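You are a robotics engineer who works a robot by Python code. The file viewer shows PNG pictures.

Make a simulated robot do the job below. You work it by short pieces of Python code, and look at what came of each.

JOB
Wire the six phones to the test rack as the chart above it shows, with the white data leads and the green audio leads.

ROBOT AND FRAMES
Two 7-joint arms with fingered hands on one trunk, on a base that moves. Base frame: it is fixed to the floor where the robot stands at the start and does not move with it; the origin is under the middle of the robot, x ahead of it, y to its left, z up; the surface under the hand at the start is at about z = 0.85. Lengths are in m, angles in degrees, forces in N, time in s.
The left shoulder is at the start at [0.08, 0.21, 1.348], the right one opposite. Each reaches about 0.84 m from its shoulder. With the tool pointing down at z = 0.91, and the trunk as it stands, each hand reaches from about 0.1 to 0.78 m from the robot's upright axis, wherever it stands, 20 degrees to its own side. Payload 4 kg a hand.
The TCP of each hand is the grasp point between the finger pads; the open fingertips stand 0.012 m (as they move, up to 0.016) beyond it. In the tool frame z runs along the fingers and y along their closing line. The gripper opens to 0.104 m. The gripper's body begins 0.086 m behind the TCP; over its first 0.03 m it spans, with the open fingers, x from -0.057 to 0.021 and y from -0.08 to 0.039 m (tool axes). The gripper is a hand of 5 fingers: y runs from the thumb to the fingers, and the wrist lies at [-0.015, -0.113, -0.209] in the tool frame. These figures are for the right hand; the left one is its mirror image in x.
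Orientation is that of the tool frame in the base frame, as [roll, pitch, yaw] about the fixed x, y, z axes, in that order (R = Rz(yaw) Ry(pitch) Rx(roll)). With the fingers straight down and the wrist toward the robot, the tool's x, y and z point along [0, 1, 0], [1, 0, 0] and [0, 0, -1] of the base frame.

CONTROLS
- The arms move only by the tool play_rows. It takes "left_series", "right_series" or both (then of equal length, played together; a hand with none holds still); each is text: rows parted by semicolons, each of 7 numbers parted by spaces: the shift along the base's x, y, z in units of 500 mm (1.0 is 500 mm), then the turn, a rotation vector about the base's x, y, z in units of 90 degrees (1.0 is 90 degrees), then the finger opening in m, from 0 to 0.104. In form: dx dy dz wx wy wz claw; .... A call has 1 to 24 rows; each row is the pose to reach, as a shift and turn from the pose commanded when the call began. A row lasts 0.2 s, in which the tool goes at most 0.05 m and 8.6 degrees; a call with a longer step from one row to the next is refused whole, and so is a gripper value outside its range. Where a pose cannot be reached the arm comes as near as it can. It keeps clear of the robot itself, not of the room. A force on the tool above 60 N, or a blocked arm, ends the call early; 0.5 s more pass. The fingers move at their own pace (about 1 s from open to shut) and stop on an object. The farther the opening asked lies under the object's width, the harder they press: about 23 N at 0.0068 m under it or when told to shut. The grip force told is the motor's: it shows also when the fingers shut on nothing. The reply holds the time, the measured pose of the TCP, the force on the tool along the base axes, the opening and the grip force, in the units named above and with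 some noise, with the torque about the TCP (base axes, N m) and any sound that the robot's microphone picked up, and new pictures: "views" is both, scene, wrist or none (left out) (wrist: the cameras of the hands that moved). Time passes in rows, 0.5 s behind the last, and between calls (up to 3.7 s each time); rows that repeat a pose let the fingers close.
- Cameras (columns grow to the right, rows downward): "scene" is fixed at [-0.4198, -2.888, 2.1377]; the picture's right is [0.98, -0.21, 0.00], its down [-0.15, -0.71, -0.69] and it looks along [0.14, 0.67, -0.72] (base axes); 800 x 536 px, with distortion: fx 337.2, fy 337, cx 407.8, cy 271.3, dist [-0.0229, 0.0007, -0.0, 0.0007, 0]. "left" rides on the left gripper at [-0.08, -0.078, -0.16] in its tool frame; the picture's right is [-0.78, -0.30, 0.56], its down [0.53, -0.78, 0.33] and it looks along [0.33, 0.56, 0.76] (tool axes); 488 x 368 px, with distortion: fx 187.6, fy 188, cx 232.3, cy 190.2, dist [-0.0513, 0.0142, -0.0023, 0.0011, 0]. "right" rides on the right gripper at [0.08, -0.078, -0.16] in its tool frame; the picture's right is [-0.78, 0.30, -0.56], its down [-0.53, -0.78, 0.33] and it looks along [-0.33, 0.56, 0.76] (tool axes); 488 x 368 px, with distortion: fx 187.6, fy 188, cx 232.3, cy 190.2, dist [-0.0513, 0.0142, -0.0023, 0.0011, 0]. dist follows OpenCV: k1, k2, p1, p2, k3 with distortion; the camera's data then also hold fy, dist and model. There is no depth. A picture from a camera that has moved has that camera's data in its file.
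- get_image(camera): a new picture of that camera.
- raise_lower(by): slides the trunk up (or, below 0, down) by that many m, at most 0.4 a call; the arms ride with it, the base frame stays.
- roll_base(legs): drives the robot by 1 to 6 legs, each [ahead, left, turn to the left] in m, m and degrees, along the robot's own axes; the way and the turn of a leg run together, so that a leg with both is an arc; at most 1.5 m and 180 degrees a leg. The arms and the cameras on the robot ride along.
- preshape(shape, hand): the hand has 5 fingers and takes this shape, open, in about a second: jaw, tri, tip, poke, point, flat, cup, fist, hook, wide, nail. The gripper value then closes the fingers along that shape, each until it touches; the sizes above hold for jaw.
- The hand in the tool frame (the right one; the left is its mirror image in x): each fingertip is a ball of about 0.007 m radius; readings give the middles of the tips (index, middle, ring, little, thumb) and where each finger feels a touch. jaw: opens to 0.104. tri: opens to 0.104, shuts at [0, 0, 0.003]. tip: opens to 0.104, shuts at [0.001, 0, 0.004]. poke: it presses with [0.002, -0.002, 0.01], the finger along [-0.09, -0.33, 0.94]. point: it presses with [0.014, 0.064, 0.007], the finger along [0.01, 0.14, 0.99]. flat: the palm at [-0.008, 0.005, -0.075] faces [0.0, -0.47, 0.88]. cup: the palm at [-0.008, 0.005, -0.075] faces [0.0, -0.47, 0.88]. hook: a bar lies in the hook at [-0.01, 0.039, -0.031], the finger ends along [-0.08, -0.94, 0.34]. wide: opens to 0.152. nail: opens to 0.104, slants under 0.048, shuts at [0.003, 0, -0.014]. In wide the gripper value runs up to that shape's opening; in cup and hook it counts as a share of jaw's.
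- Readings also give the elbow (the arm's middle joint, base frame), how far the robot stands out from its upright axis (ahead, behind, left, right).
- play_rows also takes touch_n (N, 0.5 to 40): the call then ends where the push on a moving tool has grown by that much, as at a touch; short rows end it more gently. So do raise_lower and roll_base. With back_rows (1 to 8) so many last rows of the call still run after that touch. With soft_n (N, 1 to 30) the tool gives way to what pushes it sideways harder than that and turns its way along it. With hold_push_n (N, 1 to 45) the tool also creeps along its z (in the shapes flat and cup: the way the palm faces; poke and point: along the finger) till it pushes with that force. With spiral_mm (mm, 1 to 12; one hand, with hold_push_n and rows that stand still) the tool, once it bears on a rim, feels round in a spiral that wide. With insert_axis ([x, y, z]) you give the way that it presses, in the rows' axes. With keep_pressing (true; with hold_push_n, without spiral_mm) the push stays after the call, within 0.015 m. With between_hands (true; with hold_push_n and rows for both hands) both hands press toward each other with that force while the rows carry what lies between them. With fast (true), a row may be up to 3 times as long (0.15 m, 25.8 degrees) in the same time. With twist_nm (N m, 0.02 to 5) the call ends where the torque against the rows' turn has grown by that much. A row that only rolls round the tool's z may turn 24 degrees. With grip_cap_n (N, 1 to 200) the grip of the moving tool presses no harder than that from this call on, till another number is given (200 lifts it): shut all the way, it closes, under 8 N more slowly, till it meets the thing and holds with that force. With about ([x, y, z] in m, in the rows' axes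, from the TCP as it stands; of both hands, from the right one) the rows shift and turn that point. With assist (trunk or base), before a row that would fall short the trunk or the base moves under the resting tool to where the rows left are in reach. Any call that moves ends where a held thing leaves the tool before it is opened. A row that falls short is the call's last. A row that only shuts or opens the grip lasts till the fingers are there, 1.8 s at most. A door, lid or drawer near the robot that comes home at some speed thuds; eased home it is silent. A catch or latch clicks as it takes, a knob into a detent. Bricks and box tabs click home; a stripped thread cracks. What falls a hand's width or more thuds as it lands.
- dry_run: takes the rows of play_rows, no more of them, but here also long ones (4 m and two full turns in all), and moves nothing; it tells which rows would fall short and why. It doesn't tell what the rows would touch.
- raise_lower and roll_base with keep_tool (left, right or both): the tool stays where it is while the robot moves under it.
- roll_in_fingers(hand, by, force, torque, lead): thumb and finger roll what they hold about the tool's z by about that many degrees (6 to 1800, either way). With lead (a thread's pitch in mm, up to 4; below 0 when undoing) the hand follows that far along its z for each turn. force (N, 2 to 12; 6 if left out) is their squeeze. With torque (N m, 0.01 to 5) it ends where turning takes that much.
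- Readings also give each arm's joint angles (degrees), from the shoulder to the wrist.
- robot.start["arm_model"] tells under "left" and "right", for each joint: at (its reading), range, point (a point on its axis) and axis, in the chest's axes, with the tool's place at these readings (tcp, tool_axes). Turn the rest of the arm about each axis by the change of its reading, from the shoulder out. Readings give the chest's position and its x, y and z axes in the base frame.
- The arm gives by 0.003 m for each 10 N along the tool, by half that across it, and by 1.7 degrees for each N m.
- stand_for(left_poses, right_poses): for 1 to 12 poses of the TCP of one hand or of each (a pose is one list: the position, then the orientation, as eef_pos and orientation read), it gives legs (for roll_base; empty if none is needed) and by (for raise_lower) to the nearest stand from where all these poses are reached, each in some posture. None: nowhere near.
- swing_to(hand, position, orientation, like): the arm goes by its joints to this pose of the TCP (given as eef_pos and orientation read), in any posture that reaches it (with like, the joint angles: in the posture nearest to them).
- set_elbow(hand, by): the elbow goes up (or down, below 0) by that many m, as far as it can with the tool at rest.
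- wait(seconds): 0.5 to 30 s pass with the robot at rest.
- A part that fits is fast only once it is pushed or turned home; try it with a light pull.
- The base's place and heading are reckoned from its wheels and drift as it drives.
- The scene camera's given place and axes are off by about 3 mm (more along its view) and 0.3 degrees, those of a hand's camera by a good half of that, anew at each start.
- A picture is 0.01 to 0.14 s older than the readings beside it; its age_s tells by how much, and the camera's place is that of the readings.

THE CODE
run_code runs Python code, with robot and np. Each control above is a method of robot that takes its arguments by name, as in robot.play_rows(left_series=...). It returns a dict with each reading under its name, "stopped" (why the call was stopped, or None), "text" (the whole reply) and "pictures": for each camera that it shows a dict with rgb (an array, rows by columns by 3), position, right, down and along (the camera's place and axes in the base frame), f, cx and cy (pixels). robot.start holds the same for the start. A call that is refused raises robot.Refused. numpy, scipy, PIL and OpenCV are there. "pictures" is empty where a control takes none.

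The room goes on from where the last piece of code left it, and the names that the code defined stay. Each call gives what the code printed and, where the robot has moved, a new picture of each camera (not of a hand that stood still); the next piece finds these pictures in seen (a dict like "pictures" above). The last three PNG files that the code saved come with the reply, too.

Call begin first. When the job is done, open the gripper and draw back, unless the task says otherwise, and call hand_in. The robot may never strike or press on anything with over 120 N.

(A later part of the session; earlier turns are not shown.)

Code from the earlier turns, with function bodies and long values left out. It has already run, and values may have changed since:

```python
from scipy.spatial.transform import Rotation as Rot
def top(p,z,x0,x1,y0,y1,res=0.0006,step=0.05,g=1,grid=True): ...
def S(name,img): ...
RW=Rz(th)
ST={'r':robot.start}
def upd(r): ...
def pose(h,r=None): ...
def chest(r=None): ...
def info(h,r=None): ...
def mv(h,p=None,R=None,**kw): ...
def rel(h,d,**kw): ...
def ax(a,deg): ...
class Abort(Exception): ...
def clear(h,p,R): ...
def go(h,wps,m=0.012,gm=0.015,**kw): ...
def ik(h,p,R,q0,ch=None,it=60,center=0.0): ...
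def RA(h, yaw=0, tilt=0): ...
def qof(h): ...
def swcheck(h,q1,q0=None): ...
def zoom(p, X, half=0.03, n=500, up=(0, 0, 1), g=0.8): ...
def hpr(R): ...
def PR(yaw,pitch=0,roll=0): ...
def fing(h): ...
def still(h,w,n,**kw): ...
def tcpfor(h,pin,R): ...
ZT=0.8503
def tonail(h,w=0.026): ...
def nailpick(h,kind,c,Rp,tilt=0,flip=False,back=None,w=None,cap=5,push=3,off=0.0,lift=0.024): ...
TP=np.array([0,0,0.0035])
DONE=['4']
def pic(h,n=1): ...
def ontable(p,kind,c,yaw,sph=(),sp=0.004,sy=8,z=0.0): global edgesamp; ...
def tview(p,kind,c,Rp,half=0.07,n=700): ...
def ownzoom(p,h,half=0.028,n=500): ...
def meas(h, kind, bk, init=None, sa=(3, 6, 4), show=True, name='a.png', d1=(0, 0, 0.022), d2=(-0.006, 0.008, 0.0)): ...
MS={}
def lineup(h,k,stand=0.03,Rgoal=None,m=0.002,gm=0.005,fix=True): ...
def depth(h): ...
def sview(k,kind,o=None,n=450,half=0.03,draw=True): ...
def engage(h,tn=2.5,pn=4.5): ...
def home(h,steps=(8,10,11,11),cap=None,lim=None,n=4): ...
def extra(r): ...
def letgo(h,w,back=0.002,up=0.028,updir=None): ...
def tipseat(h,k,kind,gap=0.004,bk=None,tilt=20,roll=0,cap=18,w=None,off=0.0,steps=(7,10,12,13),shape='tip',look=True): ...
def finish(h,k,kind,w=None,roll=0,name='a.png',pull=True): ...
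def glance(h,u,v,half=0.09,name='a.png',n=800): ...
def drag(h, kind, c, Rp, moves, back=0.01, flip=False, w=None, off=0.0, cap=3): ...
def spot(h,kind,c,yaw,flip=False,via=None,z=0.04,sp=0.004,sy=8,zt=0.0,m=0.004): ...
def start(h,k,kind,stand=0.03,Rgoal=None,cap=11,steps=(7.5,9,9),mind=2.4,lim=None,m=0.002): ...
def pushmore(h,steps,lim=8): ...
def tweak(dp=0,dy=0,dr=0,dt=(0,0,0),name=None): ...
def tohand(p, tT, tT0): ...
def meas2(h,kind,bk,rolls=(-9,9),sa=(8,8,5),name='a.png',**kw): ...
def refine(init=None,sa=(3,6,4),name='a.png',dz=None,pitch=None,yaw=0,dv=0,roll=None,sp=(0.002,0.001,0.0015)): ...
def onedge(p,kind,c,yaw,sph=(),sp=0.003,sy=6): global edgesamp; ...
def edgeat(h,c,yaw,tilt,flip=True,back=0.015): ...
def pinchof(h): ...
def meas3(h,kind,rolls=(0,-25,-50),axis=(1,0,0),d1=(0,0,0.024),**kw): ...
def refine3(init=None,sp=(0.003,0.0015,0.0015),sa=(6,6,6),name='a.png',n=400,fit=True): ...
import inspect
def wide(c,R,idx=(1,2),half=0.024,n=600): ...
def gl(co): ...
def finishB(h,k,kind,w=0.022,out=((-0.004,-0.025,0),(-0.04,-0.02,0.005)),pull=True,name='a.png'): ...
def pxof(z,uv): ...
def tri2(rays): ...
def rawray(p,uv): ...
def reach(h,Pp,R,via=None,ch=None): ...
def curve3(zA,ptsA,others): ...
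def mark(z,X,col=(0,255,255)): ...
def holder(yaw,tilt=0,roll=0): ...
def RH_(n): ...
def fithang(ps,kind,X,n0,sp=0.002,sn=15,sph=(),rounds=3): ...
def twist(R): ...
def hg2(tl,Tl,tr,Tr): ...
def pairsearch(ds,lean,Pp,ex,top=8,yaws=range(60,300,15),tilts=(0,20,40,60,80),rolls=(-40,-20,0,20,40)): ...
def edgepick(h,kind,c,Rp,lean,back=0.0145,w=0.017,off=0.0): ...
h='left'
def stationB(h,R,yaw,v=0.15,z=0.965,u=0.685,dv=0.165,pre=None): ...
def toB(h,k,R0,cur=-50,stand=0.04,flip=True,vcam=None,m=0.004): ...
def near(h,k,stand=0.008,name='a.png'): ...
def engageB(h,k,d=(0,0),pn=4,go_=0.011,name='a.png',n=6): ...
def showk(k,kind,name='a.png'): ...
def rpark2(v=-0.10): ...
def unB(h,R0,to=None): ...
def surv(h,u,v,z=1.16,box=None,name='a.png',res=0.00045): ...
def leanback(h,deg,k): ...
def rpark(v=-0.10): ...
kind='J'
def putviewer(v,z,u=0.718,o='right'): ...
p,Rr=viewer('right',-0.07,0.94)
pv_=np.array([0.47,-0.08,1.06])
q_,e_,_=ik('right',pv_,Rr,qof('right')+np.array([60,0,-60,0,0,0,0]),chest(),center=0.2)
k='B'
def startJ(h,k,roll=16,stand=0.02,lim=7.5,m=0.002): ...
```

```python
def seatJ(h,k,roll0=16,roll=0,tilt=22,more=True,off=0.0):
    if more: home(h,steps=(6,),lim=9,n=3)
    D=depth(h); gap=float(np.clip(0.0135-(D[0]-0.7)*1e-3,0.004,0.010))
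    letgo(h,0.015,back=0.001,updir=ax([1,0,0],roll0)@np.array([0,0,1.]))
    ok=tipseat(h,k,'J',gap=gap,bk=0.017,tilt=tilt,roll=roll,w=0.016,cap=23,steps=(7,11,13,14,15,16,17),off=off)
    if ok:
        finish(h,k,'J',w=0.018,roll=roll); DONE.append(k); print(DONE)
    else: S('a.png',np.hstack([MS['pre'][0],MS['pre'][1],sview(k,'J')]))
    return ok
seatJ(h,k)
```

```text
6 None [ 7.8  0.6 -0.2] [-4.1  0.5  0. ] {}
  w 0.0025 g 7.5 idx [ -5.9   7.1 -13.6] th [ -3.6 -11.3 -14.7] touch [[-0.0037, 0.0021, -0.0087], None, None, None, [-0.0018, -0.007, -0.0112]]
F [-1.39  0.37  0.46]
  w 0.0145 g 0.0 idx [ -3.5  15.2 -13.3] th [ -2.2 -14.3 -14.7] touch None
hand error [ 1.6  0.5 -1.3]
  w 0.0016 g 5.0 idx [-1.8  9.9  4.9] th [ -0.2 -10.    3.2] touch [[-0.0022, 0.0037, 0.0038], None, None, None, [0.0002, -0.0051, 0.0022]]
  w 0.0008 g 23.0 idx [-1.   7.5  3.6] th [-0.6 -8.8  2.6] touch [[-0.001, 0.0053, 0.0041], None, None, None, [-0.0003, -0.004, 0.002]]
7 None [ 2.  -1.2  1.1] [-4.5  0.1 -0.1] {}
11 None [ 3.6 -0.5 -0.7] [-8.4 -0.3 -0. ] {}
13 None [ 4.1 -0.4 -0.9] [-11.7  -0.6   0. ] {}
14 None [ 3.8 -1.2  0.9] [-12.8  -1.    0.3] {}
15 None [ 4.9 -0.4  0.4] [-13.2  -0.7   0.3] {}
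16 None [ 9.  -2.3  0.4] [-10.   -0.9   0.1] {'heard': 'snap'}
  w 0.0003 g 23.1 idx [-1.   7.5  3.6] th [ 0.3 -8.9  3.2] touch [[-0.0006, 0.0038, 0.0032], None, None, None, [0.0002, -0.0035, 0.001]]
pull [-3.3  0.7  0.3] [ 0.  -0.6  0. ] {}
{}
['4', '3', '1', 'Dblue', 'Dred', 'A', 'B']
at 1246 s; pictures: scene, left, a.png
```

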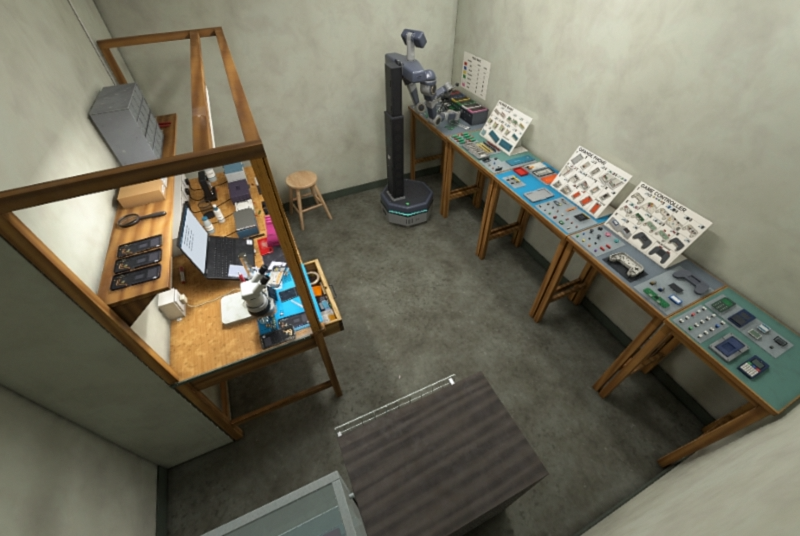

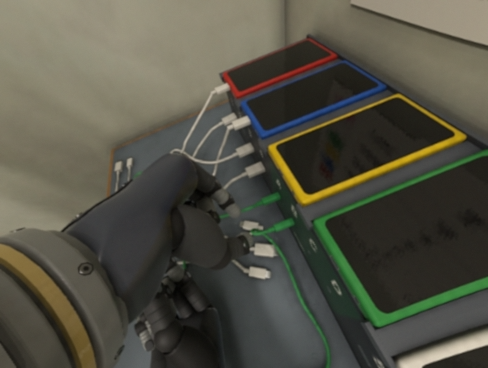

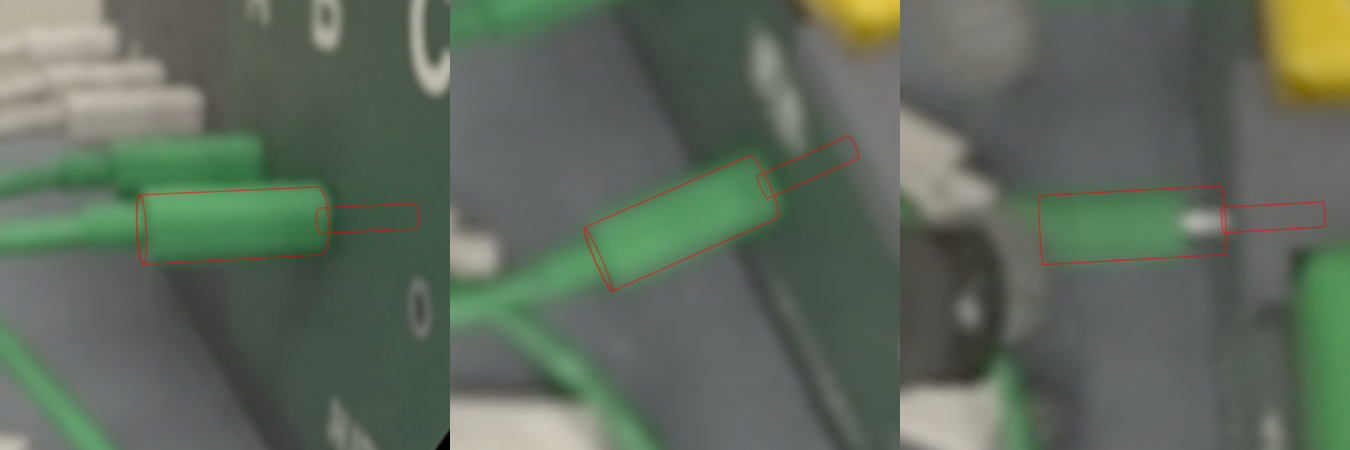

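```python
def rpark(v=-0.10):
    p0,R0=pose('right'); go('right',([(p0+[-0.03,-0.07,0.03],None)] if p0[1]>v+0.1 else [])+[([0.535,v,1.03],None)],gm=0.0,chunk=6,m=0.003)
rpark(-0.11); info('right')
rel(h,[-0.03,0,0.04],dl=0.02)
Rq=RA(h,-105,5); G_=np.array([0.53,0.215,ZT+0.0085]); t_=G_-Rq@TP
go(h,[(np.array([0.60,0.18,0.97]),RA(h,-50,10)),(t_+[0,0.02,0.05],Rq)],m=0.003,chunk=8,hold=2,w=0.014); info(h)
glance(h,0.55,0.14,0.13)
```

```text
right p [ 0.534  -0.1092  1.0296] x [0.99 0.13 0.05] z [-0.14  0.83  0.54] F [-0.3  0.5  0.4] T [ 0.   -0.03  0.02] w 0.0166 g 0.3 
   q [-12.3, 4.5, 19.9, 90.2, 84.9, -105.9, 90.1] elb [ 0.256 -0.303  0.972] stop None
left p [0.5311 0.2356 0.9136] x [ 0.26  0.96 -0.09] z [-0.02 -0.08 -1.  ] F [ 0.3 -0.1  0.5] T [-0.01  0.    0.03] w 0.0137 g 0.2 
   q [-19.7, 7.6, 72.3, 113.6, 29.4, -102.5, -55.9] elb [0.278 0.08  0.974] stop None
at 1254 s; pictures: scene, right, left, a.png
```

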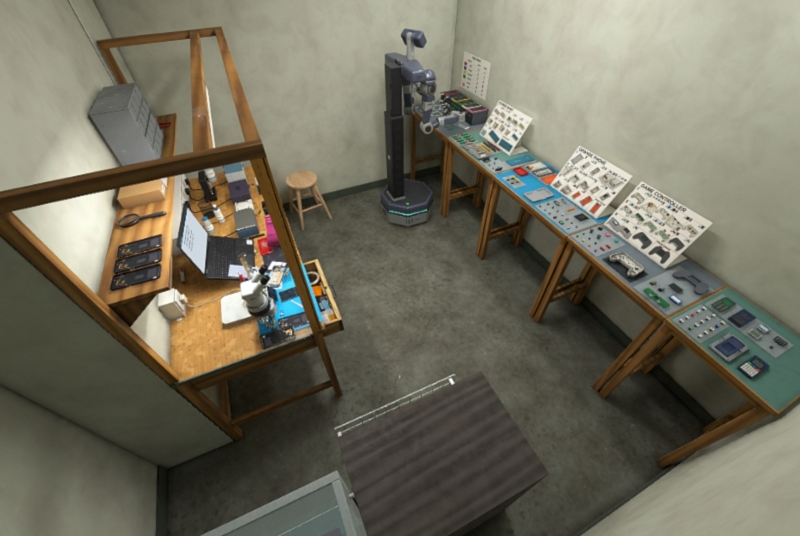

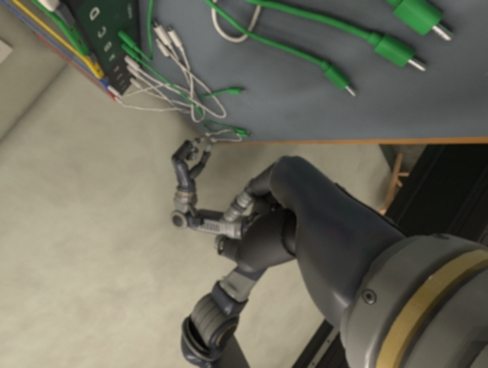

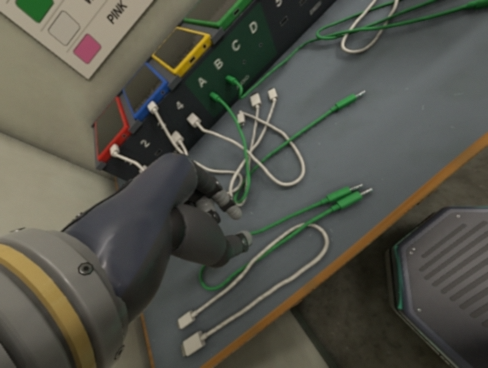

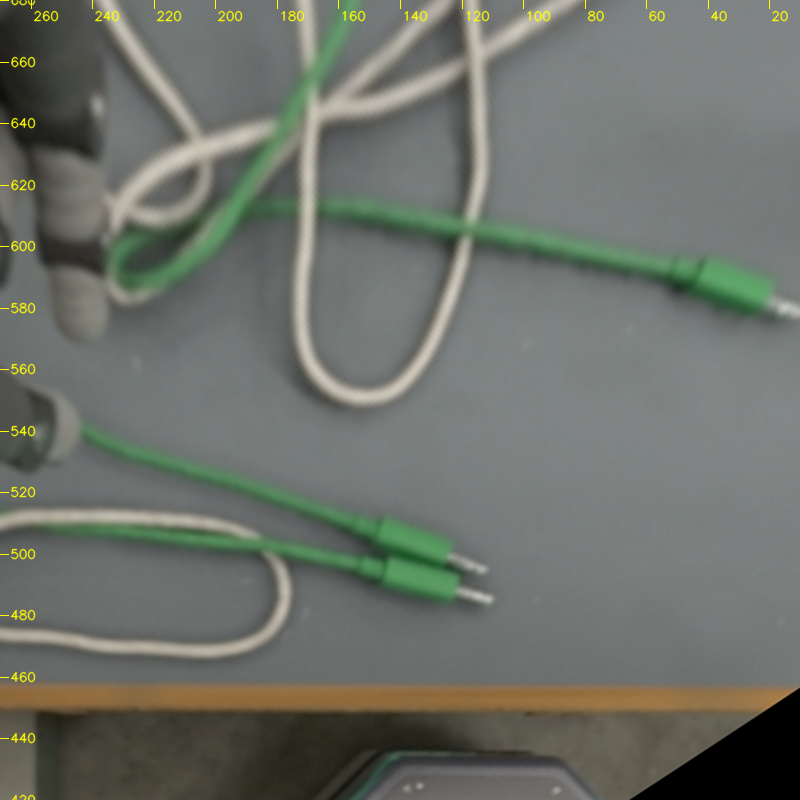

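```python
def cordgrab(h,u,v,R,w=0.010,cap=7,lift=0.015,up=0.0005):
    G_=np.array([u,v,ZT+0.0085]); t_=G_-R@TP
    mv(h,t_+[0,0,0.014],R,dl=0.012,hold=2,w=w); e=t_+[0,0,0.014]-pose(h)[0]
    r=mv(h,t_+[e[0]*0.5,e[1]*0.5,-0.004],R,dl=0.0012,touch_n=2.5,ok=True); print(((pose(h)[0]-t_)*1000).round(1)); fing(h)
    if up: rel(h,[0,0,up],hold=1)
    still(h,0.0,3,grip_cap_n=cap); fing(h)
    r=rel(h,[0,0,lift],dl=0.004,hold=2,ok=True); fing(h)
    f=np.array(ST['r'][h+'_fingertips']); d=np.linalg.norm(f[0]-f[4]); print('tips apart',round(d*1000,1)); return d
cordgrab(h,0.5325,0.219,Rq)
a=pic(h,2); Pn=pinchof(h); b=pic('right',2)
S('a.png',np.hstack([zoom(a,Pn+[0,-0.03,-0.01],0.06,500)['rgb'],zoom(b,Pn+[0,-0.03,-0.01],0.06,500)['rgb']]))
```

```text
STOPPED stopped in row 15 (left hand): the force on the tool changed by as much as was asked; the commanded pose now lies on the row's line, as far along as the tool got
[-1.4 -0.4  0.6]
  w 0.0101 g 0.0 idx [-1.5 12.6  4.1] th [ -0.6 -13.5   3. ] touch None
  w 0.0004 g 7.4 idx [-2.5  3.2  3.6] th [ 0.  -4.5  2. ] touch None
  w 0.0004 g 6.8 idx [-1.8  2.8  2.4] th [ 0.  -4.5  2. ] touch None
tips apart 7.5
at 1263 s; pictures: scene, left, a.png
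```

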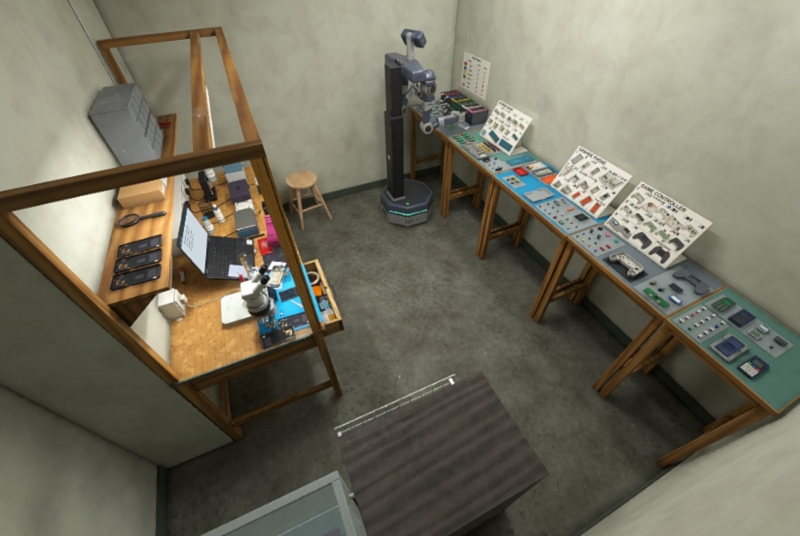

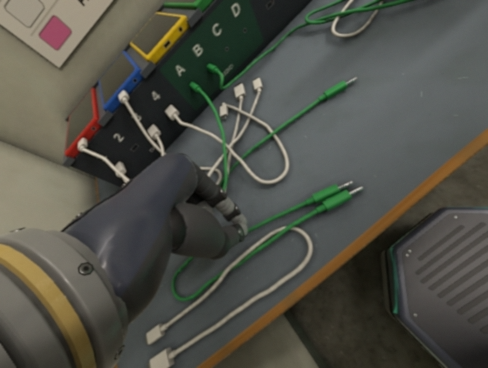

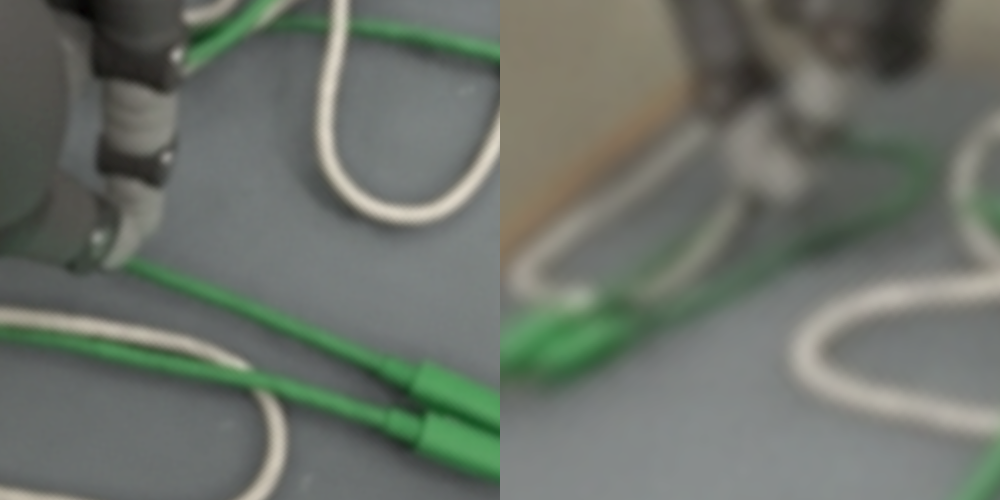

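```python
still(h,0.0,2,grip_cap_n=3); fing(h)
G_=np.array([0.4985,0.1345,ZT+0.0085]); t_=G_-Rq@TP
mv(h,t_+[0,0,0.025],Rq,dl=0.015,hold=2)
r=mv(h,t_+[0,0,0.0],Rq,dl=0.0012,touch_n=2,ok=True); print(((pose(h)[0]-t_)*1000).round(1)); fing(h)
r=rel(h,Rq[:,1]*0.007,dl=0.002,touch_n=3,ok=True); fing(h)
r=rel(h,[0,0,t_[2]+0.001-pose(h)[0][2]],dl=0.0012,touch_n=2,ok=True); print(((pose(h)[0]-t_)*1000).round(1)); fing(h)
r=rel(h,Rq[:,1]*0.016,dl=0.003,touch_n=3,ok=True); fing(h)
rel(h,[0,0.02,0.04],dl=0.012,hold=2); glance(h,0.52,0.11,0.08,n=600)
```

```text
w 0.0004 g 3.3 idx [-1.8  3.1  3.5] th [-0.7 -7.   3.8] touch None
STOPPED stopped in row 16 (left hand): the force on the tool changed by as much as was asked; the commanded pose now lies on the row's line, as far along as the tool got
[-0.1  0.1  8.8]
  w 0.0004 g 2.9 idx [-1.6  3.8  4.7] th [ 0.5 -5.3  3.2] touch None
  w 0.0004 g 3.0 idx [-1.6  3.8  4.7] th [ 0.5 -5.3  3.2] touch None
STOPPED stopped in row 2 (left hand): the force on the tool changed by as much as was asked; the commanded pose now lies on the row's line, as far along as the tool got
[ 6.2 -0.8  9.6]
  w 0.0004 g 2.5 idx [-1.6  3.8  4.7] th [ 1.1 -4.7  3.2] touch None
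  w 0.0004 g 3.4 idx [-1.6  3.8  4.7] th [ 0.7 -5.4  4. ] touch None
at 1276 s; pictures: scene, left, a.png
```

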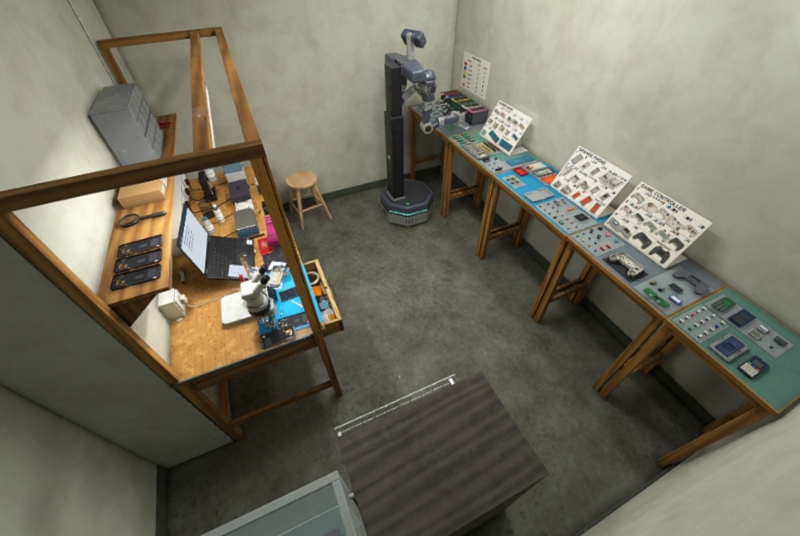

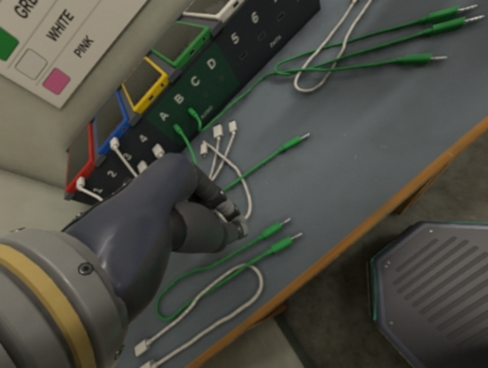

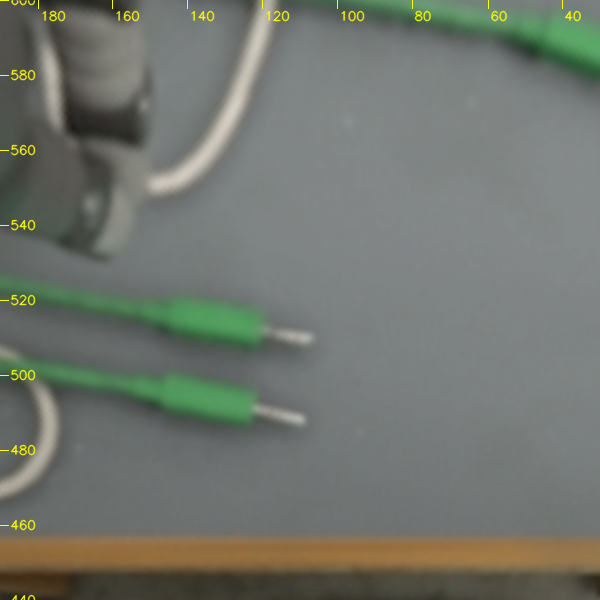

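```python
G_=np.array([0.5032,0.1335,ZT+0.0085]); t_=G_-Rq@TP
mv(h,t_+[0,0,0.022],Rq,dl=0.015,hold=2)
r=mv(h,t_+[0,0,0.001],Rq,dl=0.0012,touch_n=2.5,ok=True); print(((pose(h)[0]-t_)*1000).round(1)); fing(h)
r=rel(h,Rq[:,1]*0.006,dl=0.002,touch_n=3,ok=True)
r=rel(h,[0,0,t_[2]+0.001-pose(h)[0][2]],dl=0.0012,touch_n=2,ok=True); print(((pose(h)[0]-t_)*1000).round(1))
r=rel(h,Rq[:,1]*0.012,dl=0.003,touch_n=3,ok=True); fing(h)
rel(h,[0,0,0.02],dl=0.01); rel(h,[0,0.02,0.02],dl=0.012,hold=2,w=0.016); glance(h,0.52,0.11,0.08,n=600)
```

```text
STOPPED stopped in row 14 (left hand): the force on the tool changed by as much as was asked; the commanded pose now lies on the row's line, as far along as the tool got
[ 1.5 -0.6  9. ]
  w 0.0004 g 3.0 idx [-1.6  3.8  4.7] th [ 0.7 -5.4  4. ] touch None
STOPPED stopped in row 3 (left hand): the force on the tool changed by as much as was asked; the commanded pose now lies on the row's line, as far along as the tool got
[ 4.8 -3.9  7.9]
  w 0.0004 g 2.8 idx [-1.6  3.8  4.7] th [ 0.7 -5.4  4. ] touch None
at 1289 s; pictures: scene, left, a.png
```

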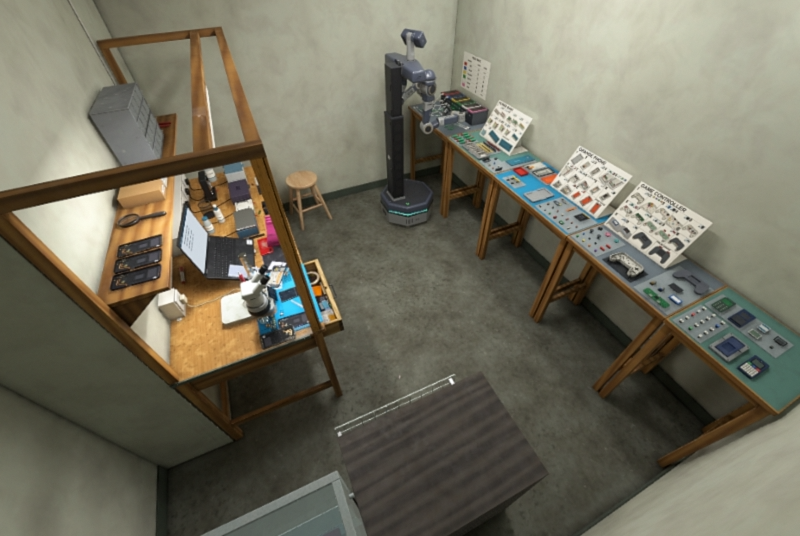

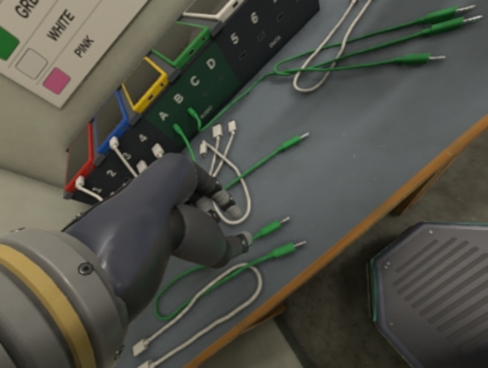

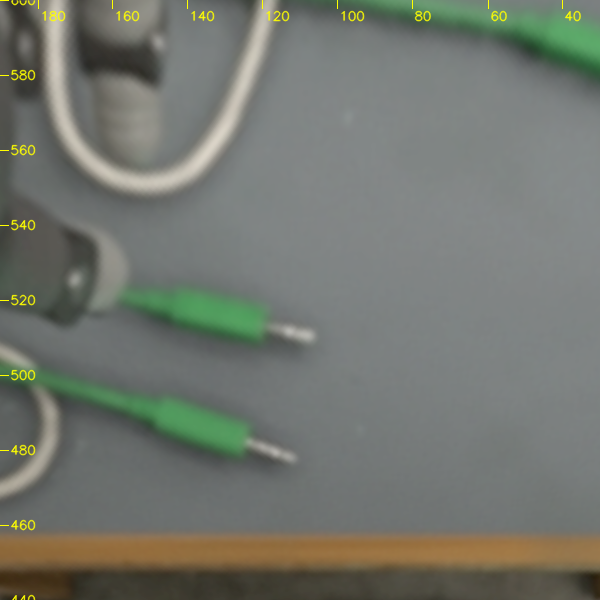

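```python
kind='J'; c,Rp=ontable(MS['sv'],'J',[0.5135,0.119],-102,sp=0.002,sy=5)
c,Rp=drag(h,kind,c,Rp,[(0.004,-0.03,4),(0.008,-0.062,10)],back=0.012,w=0.014)
rel(h,[0,0,0.025],dl=0.015); tonail(h,0.020)
p,c,Rp=spot(h,kind,c,hpr(Rp)[0],sp=0.004,sy=8); S('a.png',tview(p,kind,c,Rp,0.09,700))
```

```text
J front [513.7 120.  854.9] ypr [-102.5    0.    -0.1] n [47] rms [0.12] sd [0.4 0.3 0.6 1.4 1.4 1.1] 
STOPPED stopped in row 12 (left hand): the force on the tool changed by as much as was asked; the commanded pose now lies on the row's line, as far along as the tool got
down: z 0.8623 dz 0.0 dxy [-0.6  0.5] F [0.2  0.07 1.08]
  w 0.0155 g 0.2 idx [-0.8 13.7  3.3] th [  0.3 -15.3   3.3] touch [None, None, None, None, [-0.0031, -0.0183, 0.012]]
  w 0.0035 g 3.0 idx [-1.2 10.   3.9] th [ 0.7 -8.5  3.3] touch [[-0.0011, 0.0044, 0.0064], None, None, None, [0.0008, -0.003, 0.0062]]
  w 0.0007 g 3.3 idx [-1.   9.1  4. ] th [ 0.3 -7.6  4.6] touch [[-0.0011, 0.0055, 0.0058], None, None, None, [0.0002, -0.0038, 0.0058]]
[-0.04  0.39  1.64]
J front [517.7  71.8 854.9] ypr [-103.9    0.3   -0.5] n [53] rms [0.13] sd [0.4 0.3 0.6 1.4 1.5 0.9]
at 1311 s; pictures: scene, left, a.png
```

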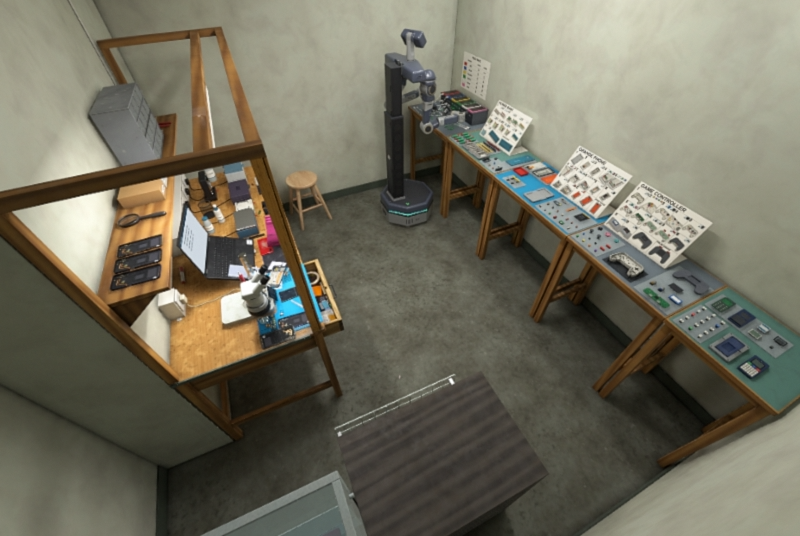

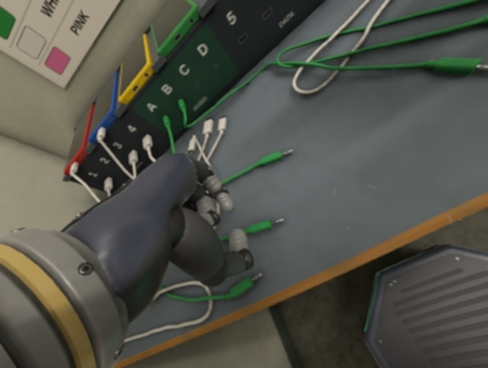

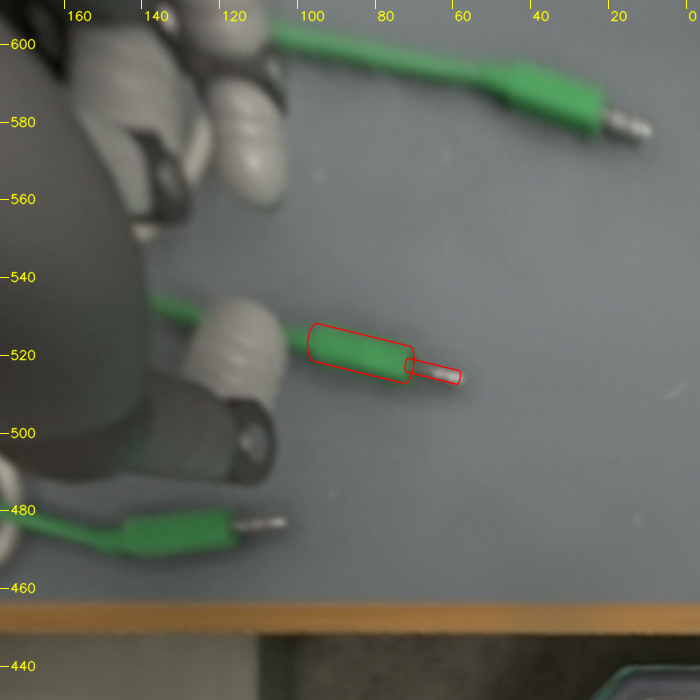

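```python
nailpick(h,kind,c,Rp,back=0.017); still(h,0.0,2,grip_cap_n=8); fing(h)
p0,T0=pose(h); R1=RA(h,-85,0)
go(h,[(p0+[0.01,0.0,0.02],T0),(tcpfor(h,[0.585,0.10,0.91],R1),R1)],m=0.004,gm=0.01,dl=0.01,da=4,chunk=8,hold=1); fing(h)
glance(h,0.53,0.15,0.10,n=600)
```

```text
STOPPED stopped in row 11 (left hand): the force on the tool changed by as much as was asked; the commanded pose now lies on the row's line, as far along as the tool got
touch at [-0.1  0.8  0.7]
None [ 0.3 -1.5  0.6] [-0.05, 0.08, 2.45]
  w 0.0198 g 0.0 idx [ -2.5  16.7 -14. ] th [ -2.6 -18.4 -14.7] touch [[-0.0064, 0.013, -0.007], None, None, None, [-0.0032, -0.0176, -0.0063]]
None [ 0.4 -1.4  0.2] [1.18, -0.17, 3.48]
  w 0.0065 g 5.3 idx [ -3.9   7.8 -14.4] th [ -2.5 -11.5 -15.7] touch [[-0.0035, 0.0072, -0.0097], None, None, None, [-0.0033, -0.0056, -0.0138]]
  w 0.0041 g 4.9 idx [ -4.1   6.7 -13.8] th [ -2.1 -11.9 -16. ] touch [[-0.0031, 0.002, -0.0114], None, None, None, [-0.0027, -0.0068, -0.0131]]
  w 0.0033 g 7.9 idx [ -4.1   7.5 -13.2] th [ -3.9 -10.8 -15. ] touch [[-0.0033, 0.0018, -0.0115], None, None, None, [-0.003, -0.0067, -0.0132]]
  w 0.0033 g 8.0 idx [ -4.1   7.5 -13.2] th [ -3.9 -10.8 -15. ] touch [[-0.0023, 0.0022, -0.0106], None, None, None, [-0.0033, -0.0061, -0.0132]]
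at 1323 s; pictures: scene, left, a.png
```

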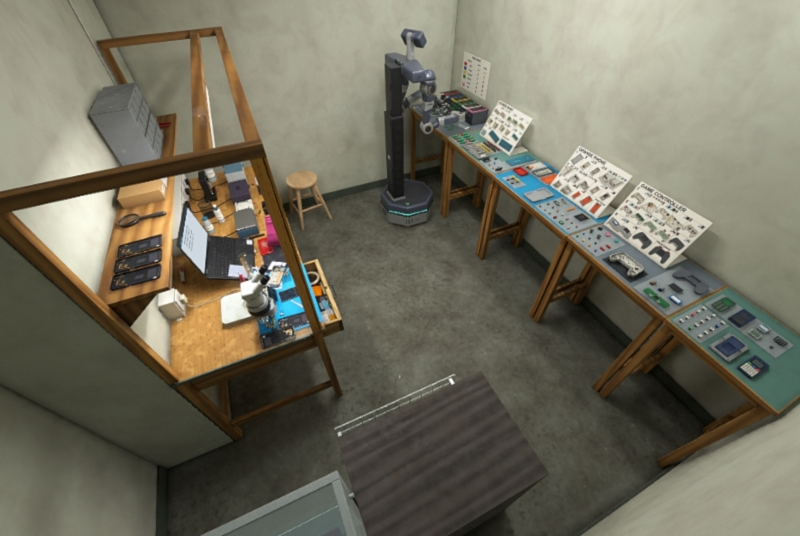

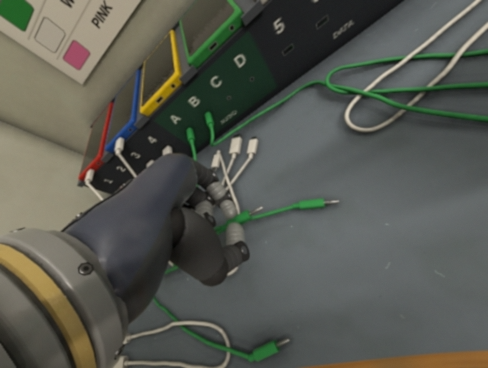

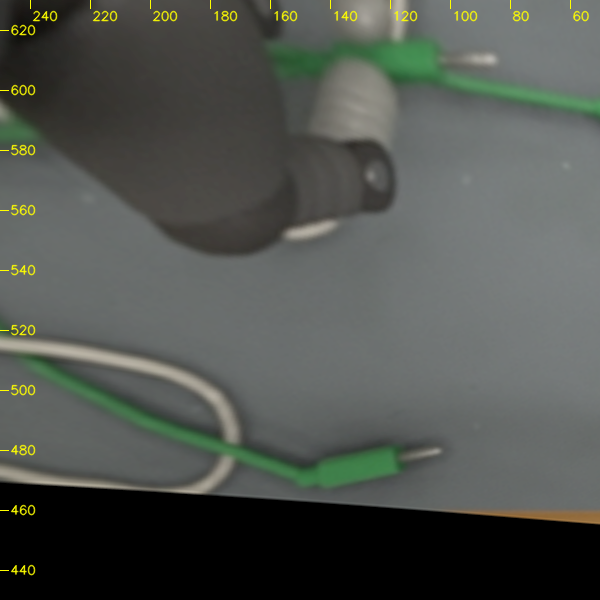

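```python
src=inspect.getsource(meas).replace("a['rgb']=np.minimum(np.minimum(a['rgb'],a1['rgb']),a2['rgb'])","a['rgb']=np.minimum(np.minimum(a['rgb'],a1['rgb']),a2['rgb']) if kind!='J' else np.median([a['rgb'],a1['rgb'],a2['rgb']],0).astype(np.uint8)")
exec(src)
Rs=RA(h,0,4); R1=RA(h,-45,0)
go(h,[(tcpfor(h,[0.65,0.08,0.935],R1),R1),(tcpfor(h,[0.695,0.055,0.94],Rs),Rs)],m=0.004,gm=0.01,dl=0.012,da=4,chunk=8,hold=1); fing(h)
b=pic('right',2); S('b.png',top(b,ZT+0.005,0.44,0.70,0.0,0.46,0.0007,0.02,g=0.8,grid=False))
putviewer(-0.11,0.94); c_,R_=meas(h,kind,0.018,sa=(1,8,8)); fing(h)
```

```text
w 0.0036 g 7.6 idx [ -3.8   6.7 -14.1] th [ -2.3 -12.2 -15.2] touch [[-0.0023, 0.0026, -0.0092], None, None, None, [-0.003, -0.0076, -0.0134]]
locate left 0 72 shift [ 0.83 -1.03  0.06] rot [0.04 0.03 0.01] med 0.2
locate right 3 0 shift [ 0.17 -0.03 -0.15] rot [0.08 0.1  0.06] med 0.35
J tip [725.9  54.8 935.4] hpr [-0.9 -0.2  0. ] sd [0.1  0.18 0.07 0.87 0.41 0.79] noise [6.6, 3.2] {}
  rel. to pinch (mm) [17.2  0.2 -4.4] in hand [-0.9 -3.9  0.2] cam-read [ 1.  -0.9  0.2]
  w 0.0033 g 8.3 idx [ -3.8   6.7 -14.1] th [ -2.9 -12.7 -14.4] touch [[-0.0014, 0.002, -0.0103], None, None, None, [-0.0023, -0.0068, -0.0133]]
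at 1333 s; pictures: scene, right, left, b.png, a.png
```

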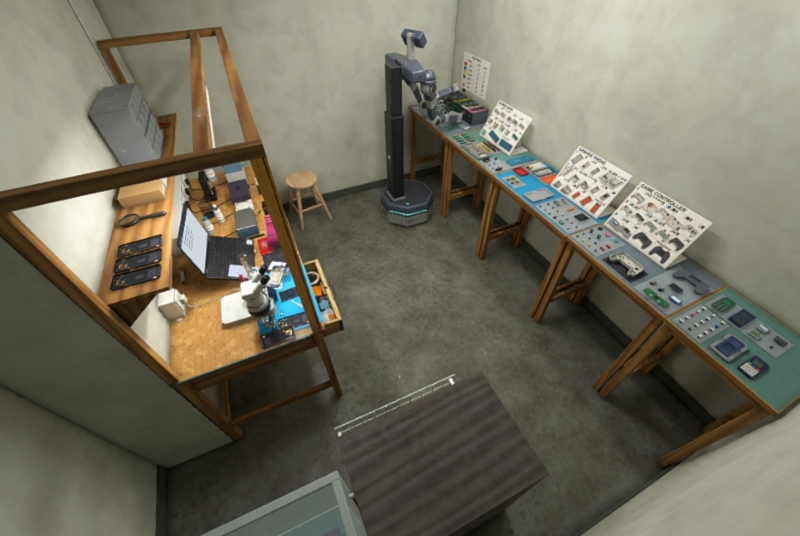

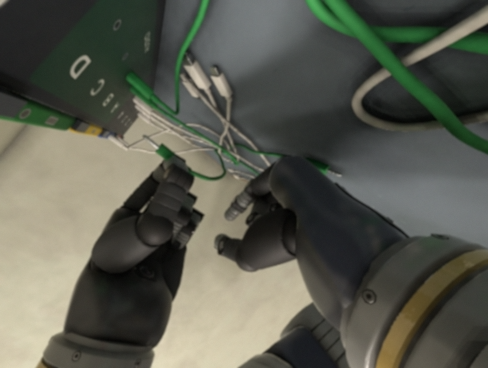

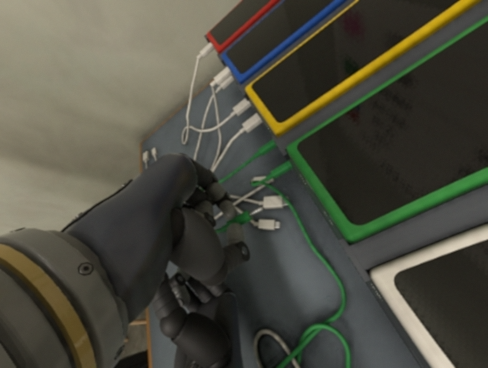

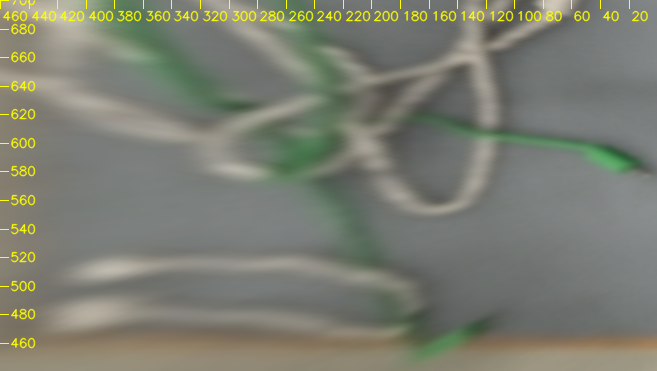

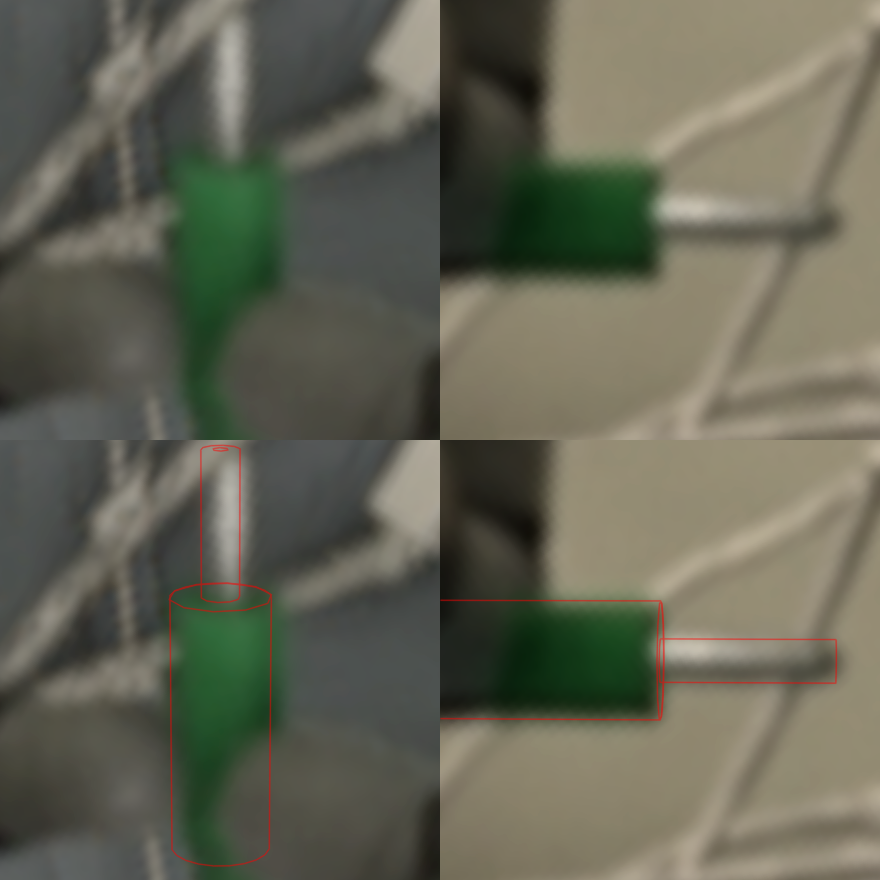

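```python
tweak(dt=(0,-0.6,0))
Rl_=RA('right',100,35)
Pv=np.array([0.50,0.0,0.95]); print(reach('right',Pv,Rl_))
p0,T0=pose('right')
go('right',[(p0+[-0.04,-0.07,0.02],T0),([0.52,-0.02,0.96],T0)],m=0.003,gm=0.005,chunk=8,hold=2)
b=pic('right',2); S('b.png',zoom(b,[0.47,0.17,0.855],0.07,600)['rgb'])
```

```text
(array([-32.,  -4., -13., 118.,   2., -65.,  46.]), 29, 29, array([ 0.222, -0.336,  0.973]))
at 1335 s; pictures: scene, right, b.png
```

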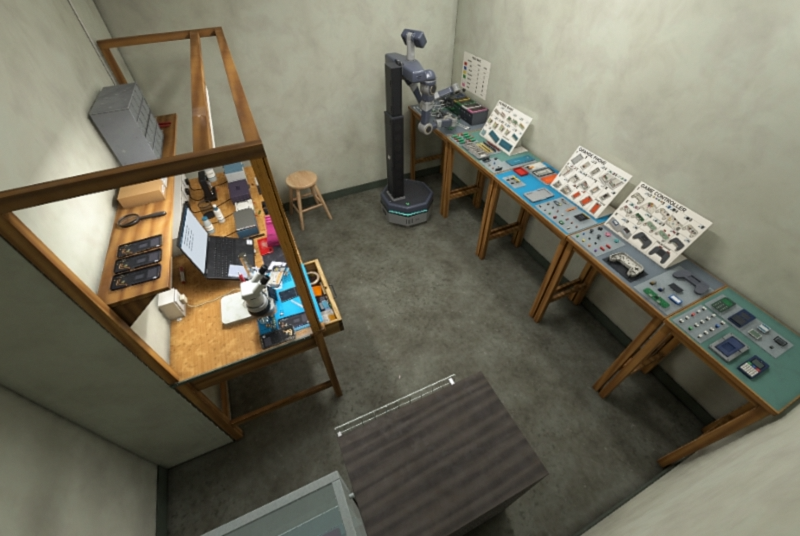

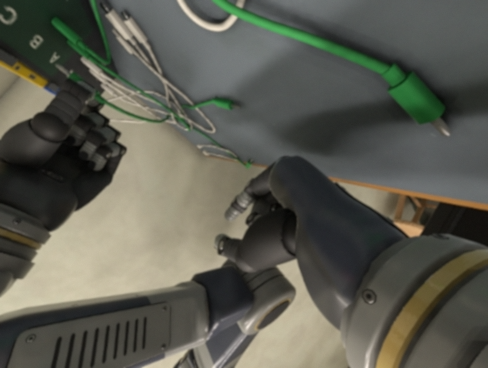

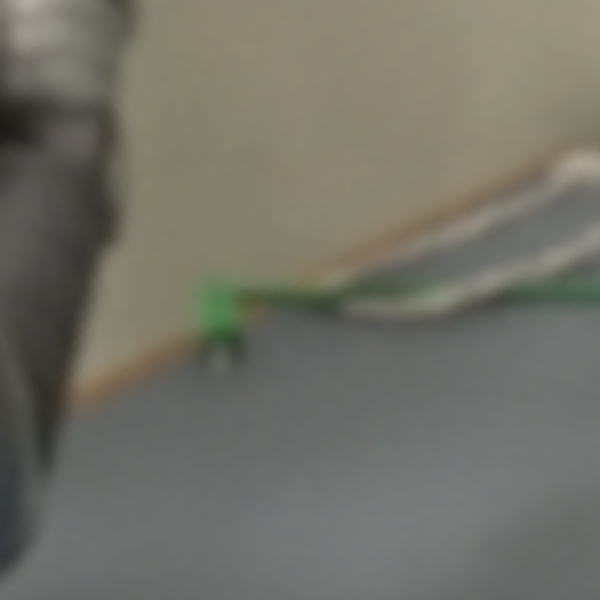

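```python
putviewer(-0.11,0.94); k='C'
D=startJ(h,k)
```

```text
tip error [ 0.8 -1.  -1.3] hpr [ 0.  -0.1  0.2] hand [-0.   4.  16.1] own shift [(np.float64(-1.2), np.float64(1.1), 0.87), (np.float64(0.2), np.float64(-0.0), 0.99)]
tip error [ 2.1 -0.1  0.3] hpr [-0.  -0.1  0.2] hand [-0.1  4.  16.1] own shift [(np.float64(-2.0), np.float64(1.4), 0.78), (np.float64(0.1), np.float64(-0.0), 0.99)]
  w 0.0033 g 8.0 idx [ -3.8   6.7 -14.1] th [ -2.9 -12.7 -14.4] touch [[-0.0009, 0.0024, -0.0092], None, None, None, [-0.003, -0.0072, -0.0129]]
before [-4.1  0.2  1.1]
STOPPED stopped in row 13 (left hand): the force on the tool changed by as much as was asked; the commanded pose now lies on the row's line, as far along as the tool got
touch [3.9 0.1 0.7] {}
push [4.8 0.2 0.3] [-2.1  0.  -0.2] {}
  w 0.0039 g 8.1 idx [ -3.8   6.7 -14.1] th [ -3.1 -12.4 -15.5] touch [[-0.0021, 0.0024, -0.0107], None, None, None, [-0.0036, -0.0078, -0.0131]]
4.5 None [ 6.3 -0.   1. ] [-2.9  0.3  0. ] {}
  w 0.0039 g 8.0 idx [ -3.8   6.7 -14.1] th [ -2.1 -11.7 -15.3] touch [[-0.0006, 0.002, -0.0095], None, None, None, [-0.0018, -0.0071, -0.0118]]
depth [ 6.3 -0.   1. ] (np.float64(0.007), np.int64(8), 'rack')
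at 1346 s; pictures: scene, right, left, a.png
```

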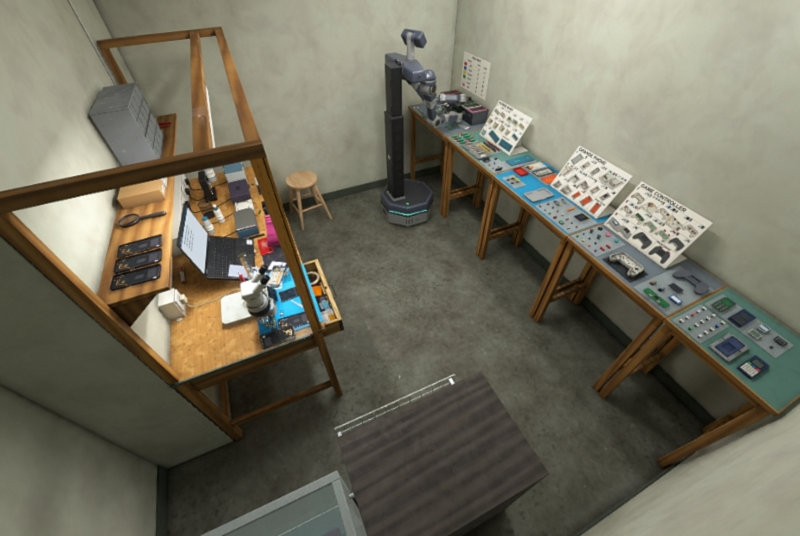

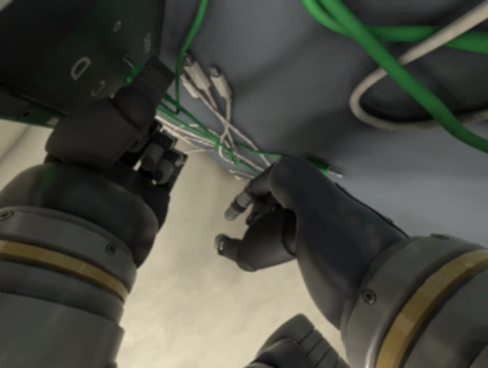

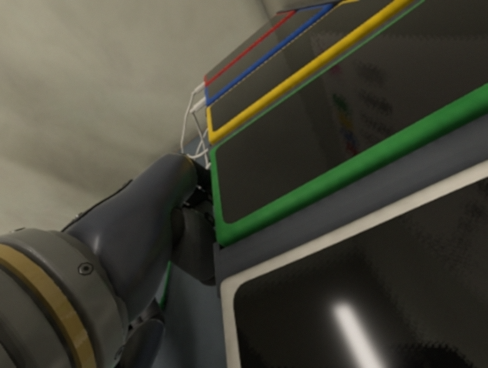

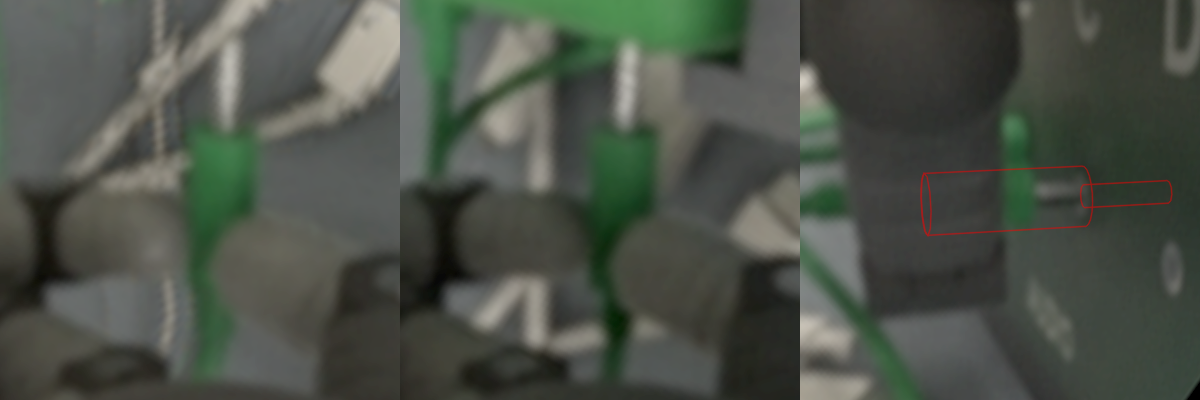

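```python
ok=seatJ(h,k)
if ok:
    rpark(-0.11); rel(h,[-0.03,0,0.04],dl=0.02)
    a=surv(h,0.57,0.12,box=(0.42,0.78,-0.1,0.46),name='b.png')
```

```text
6 None [ 8.1 -0.2  0.2] [-2.3 -0.   0.4] {}
  w 0.0039 g 7.8 idx [ -3.8   6.7 -14.1] th [ -2.1 -11.7 -15.3] touch [[-0.001, 0.0019, -0.0096], None, None, None, [-0.0015, -0.0071, -0.0116]]
F [-1.53 -0.25  0.13]
  w 0.0151 g 0.1 idx [ -3.5  14.9 -12.2] th [ -3.  -15.2 -15.4] touch None
hand error [ 0.3 -0.6  1.1]
  w 0.0047 g 4.9 idx [-0.7 11.3  4.5] th [ 0.1 -9.2  3. ] touch [[-0.0008, 0.006, 0.0034], None, None, None, [0.0001, -0.004, 0.0033]]
  w 0.0033 g 23.0 idx [-1.2 10.   4.1] th [ 0.  -7.9  2.8] touch [[-0.0017, 0.0052, 0.0051], None, None, None, [0.0003, -0.0038, 0.0032]]
7 None [ 0.9  0.1 -0.2] [-3.8 -0.3  0.8] {}
11 None [ 2.   0.1 -0.7] [-8.  -0.3  1.4] {}
13 None [2.2 0.3 0.6] [-11.4  -0.5   1.6] {}
14 None [2.4 0.3 0.4] [-13.1  -1.    1.8] {}
15 None [ 3.8  1.4 -0.9] [-14.2  -1.    1.5] {}
16 None [ 4.3  1.2 -0.9] [-15.1  -1.    1.2] {}
17 None [ 9.3 -0.2 -1.6] [-11.4  -1.9   1. ] {'heard': 'snap'}
  w 0.0032 g 23.1 idx [-1.2 10.   4.1] th [-2.2 -7.6  2.6] touch [[-0.0008, 0.0048, 0.0039], None, None, None, [-0.0019, -0.0044, 0.0023]]
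pull [-2.1 -0.4  0.3] [-0.8 -1.4  0.1] {}
{}
['4', '3', '1', 'Dblue', 'Dred', 'A', 'B', 'C']
at 1385 s; pictures: scene, right, left, a.png, b.png
```

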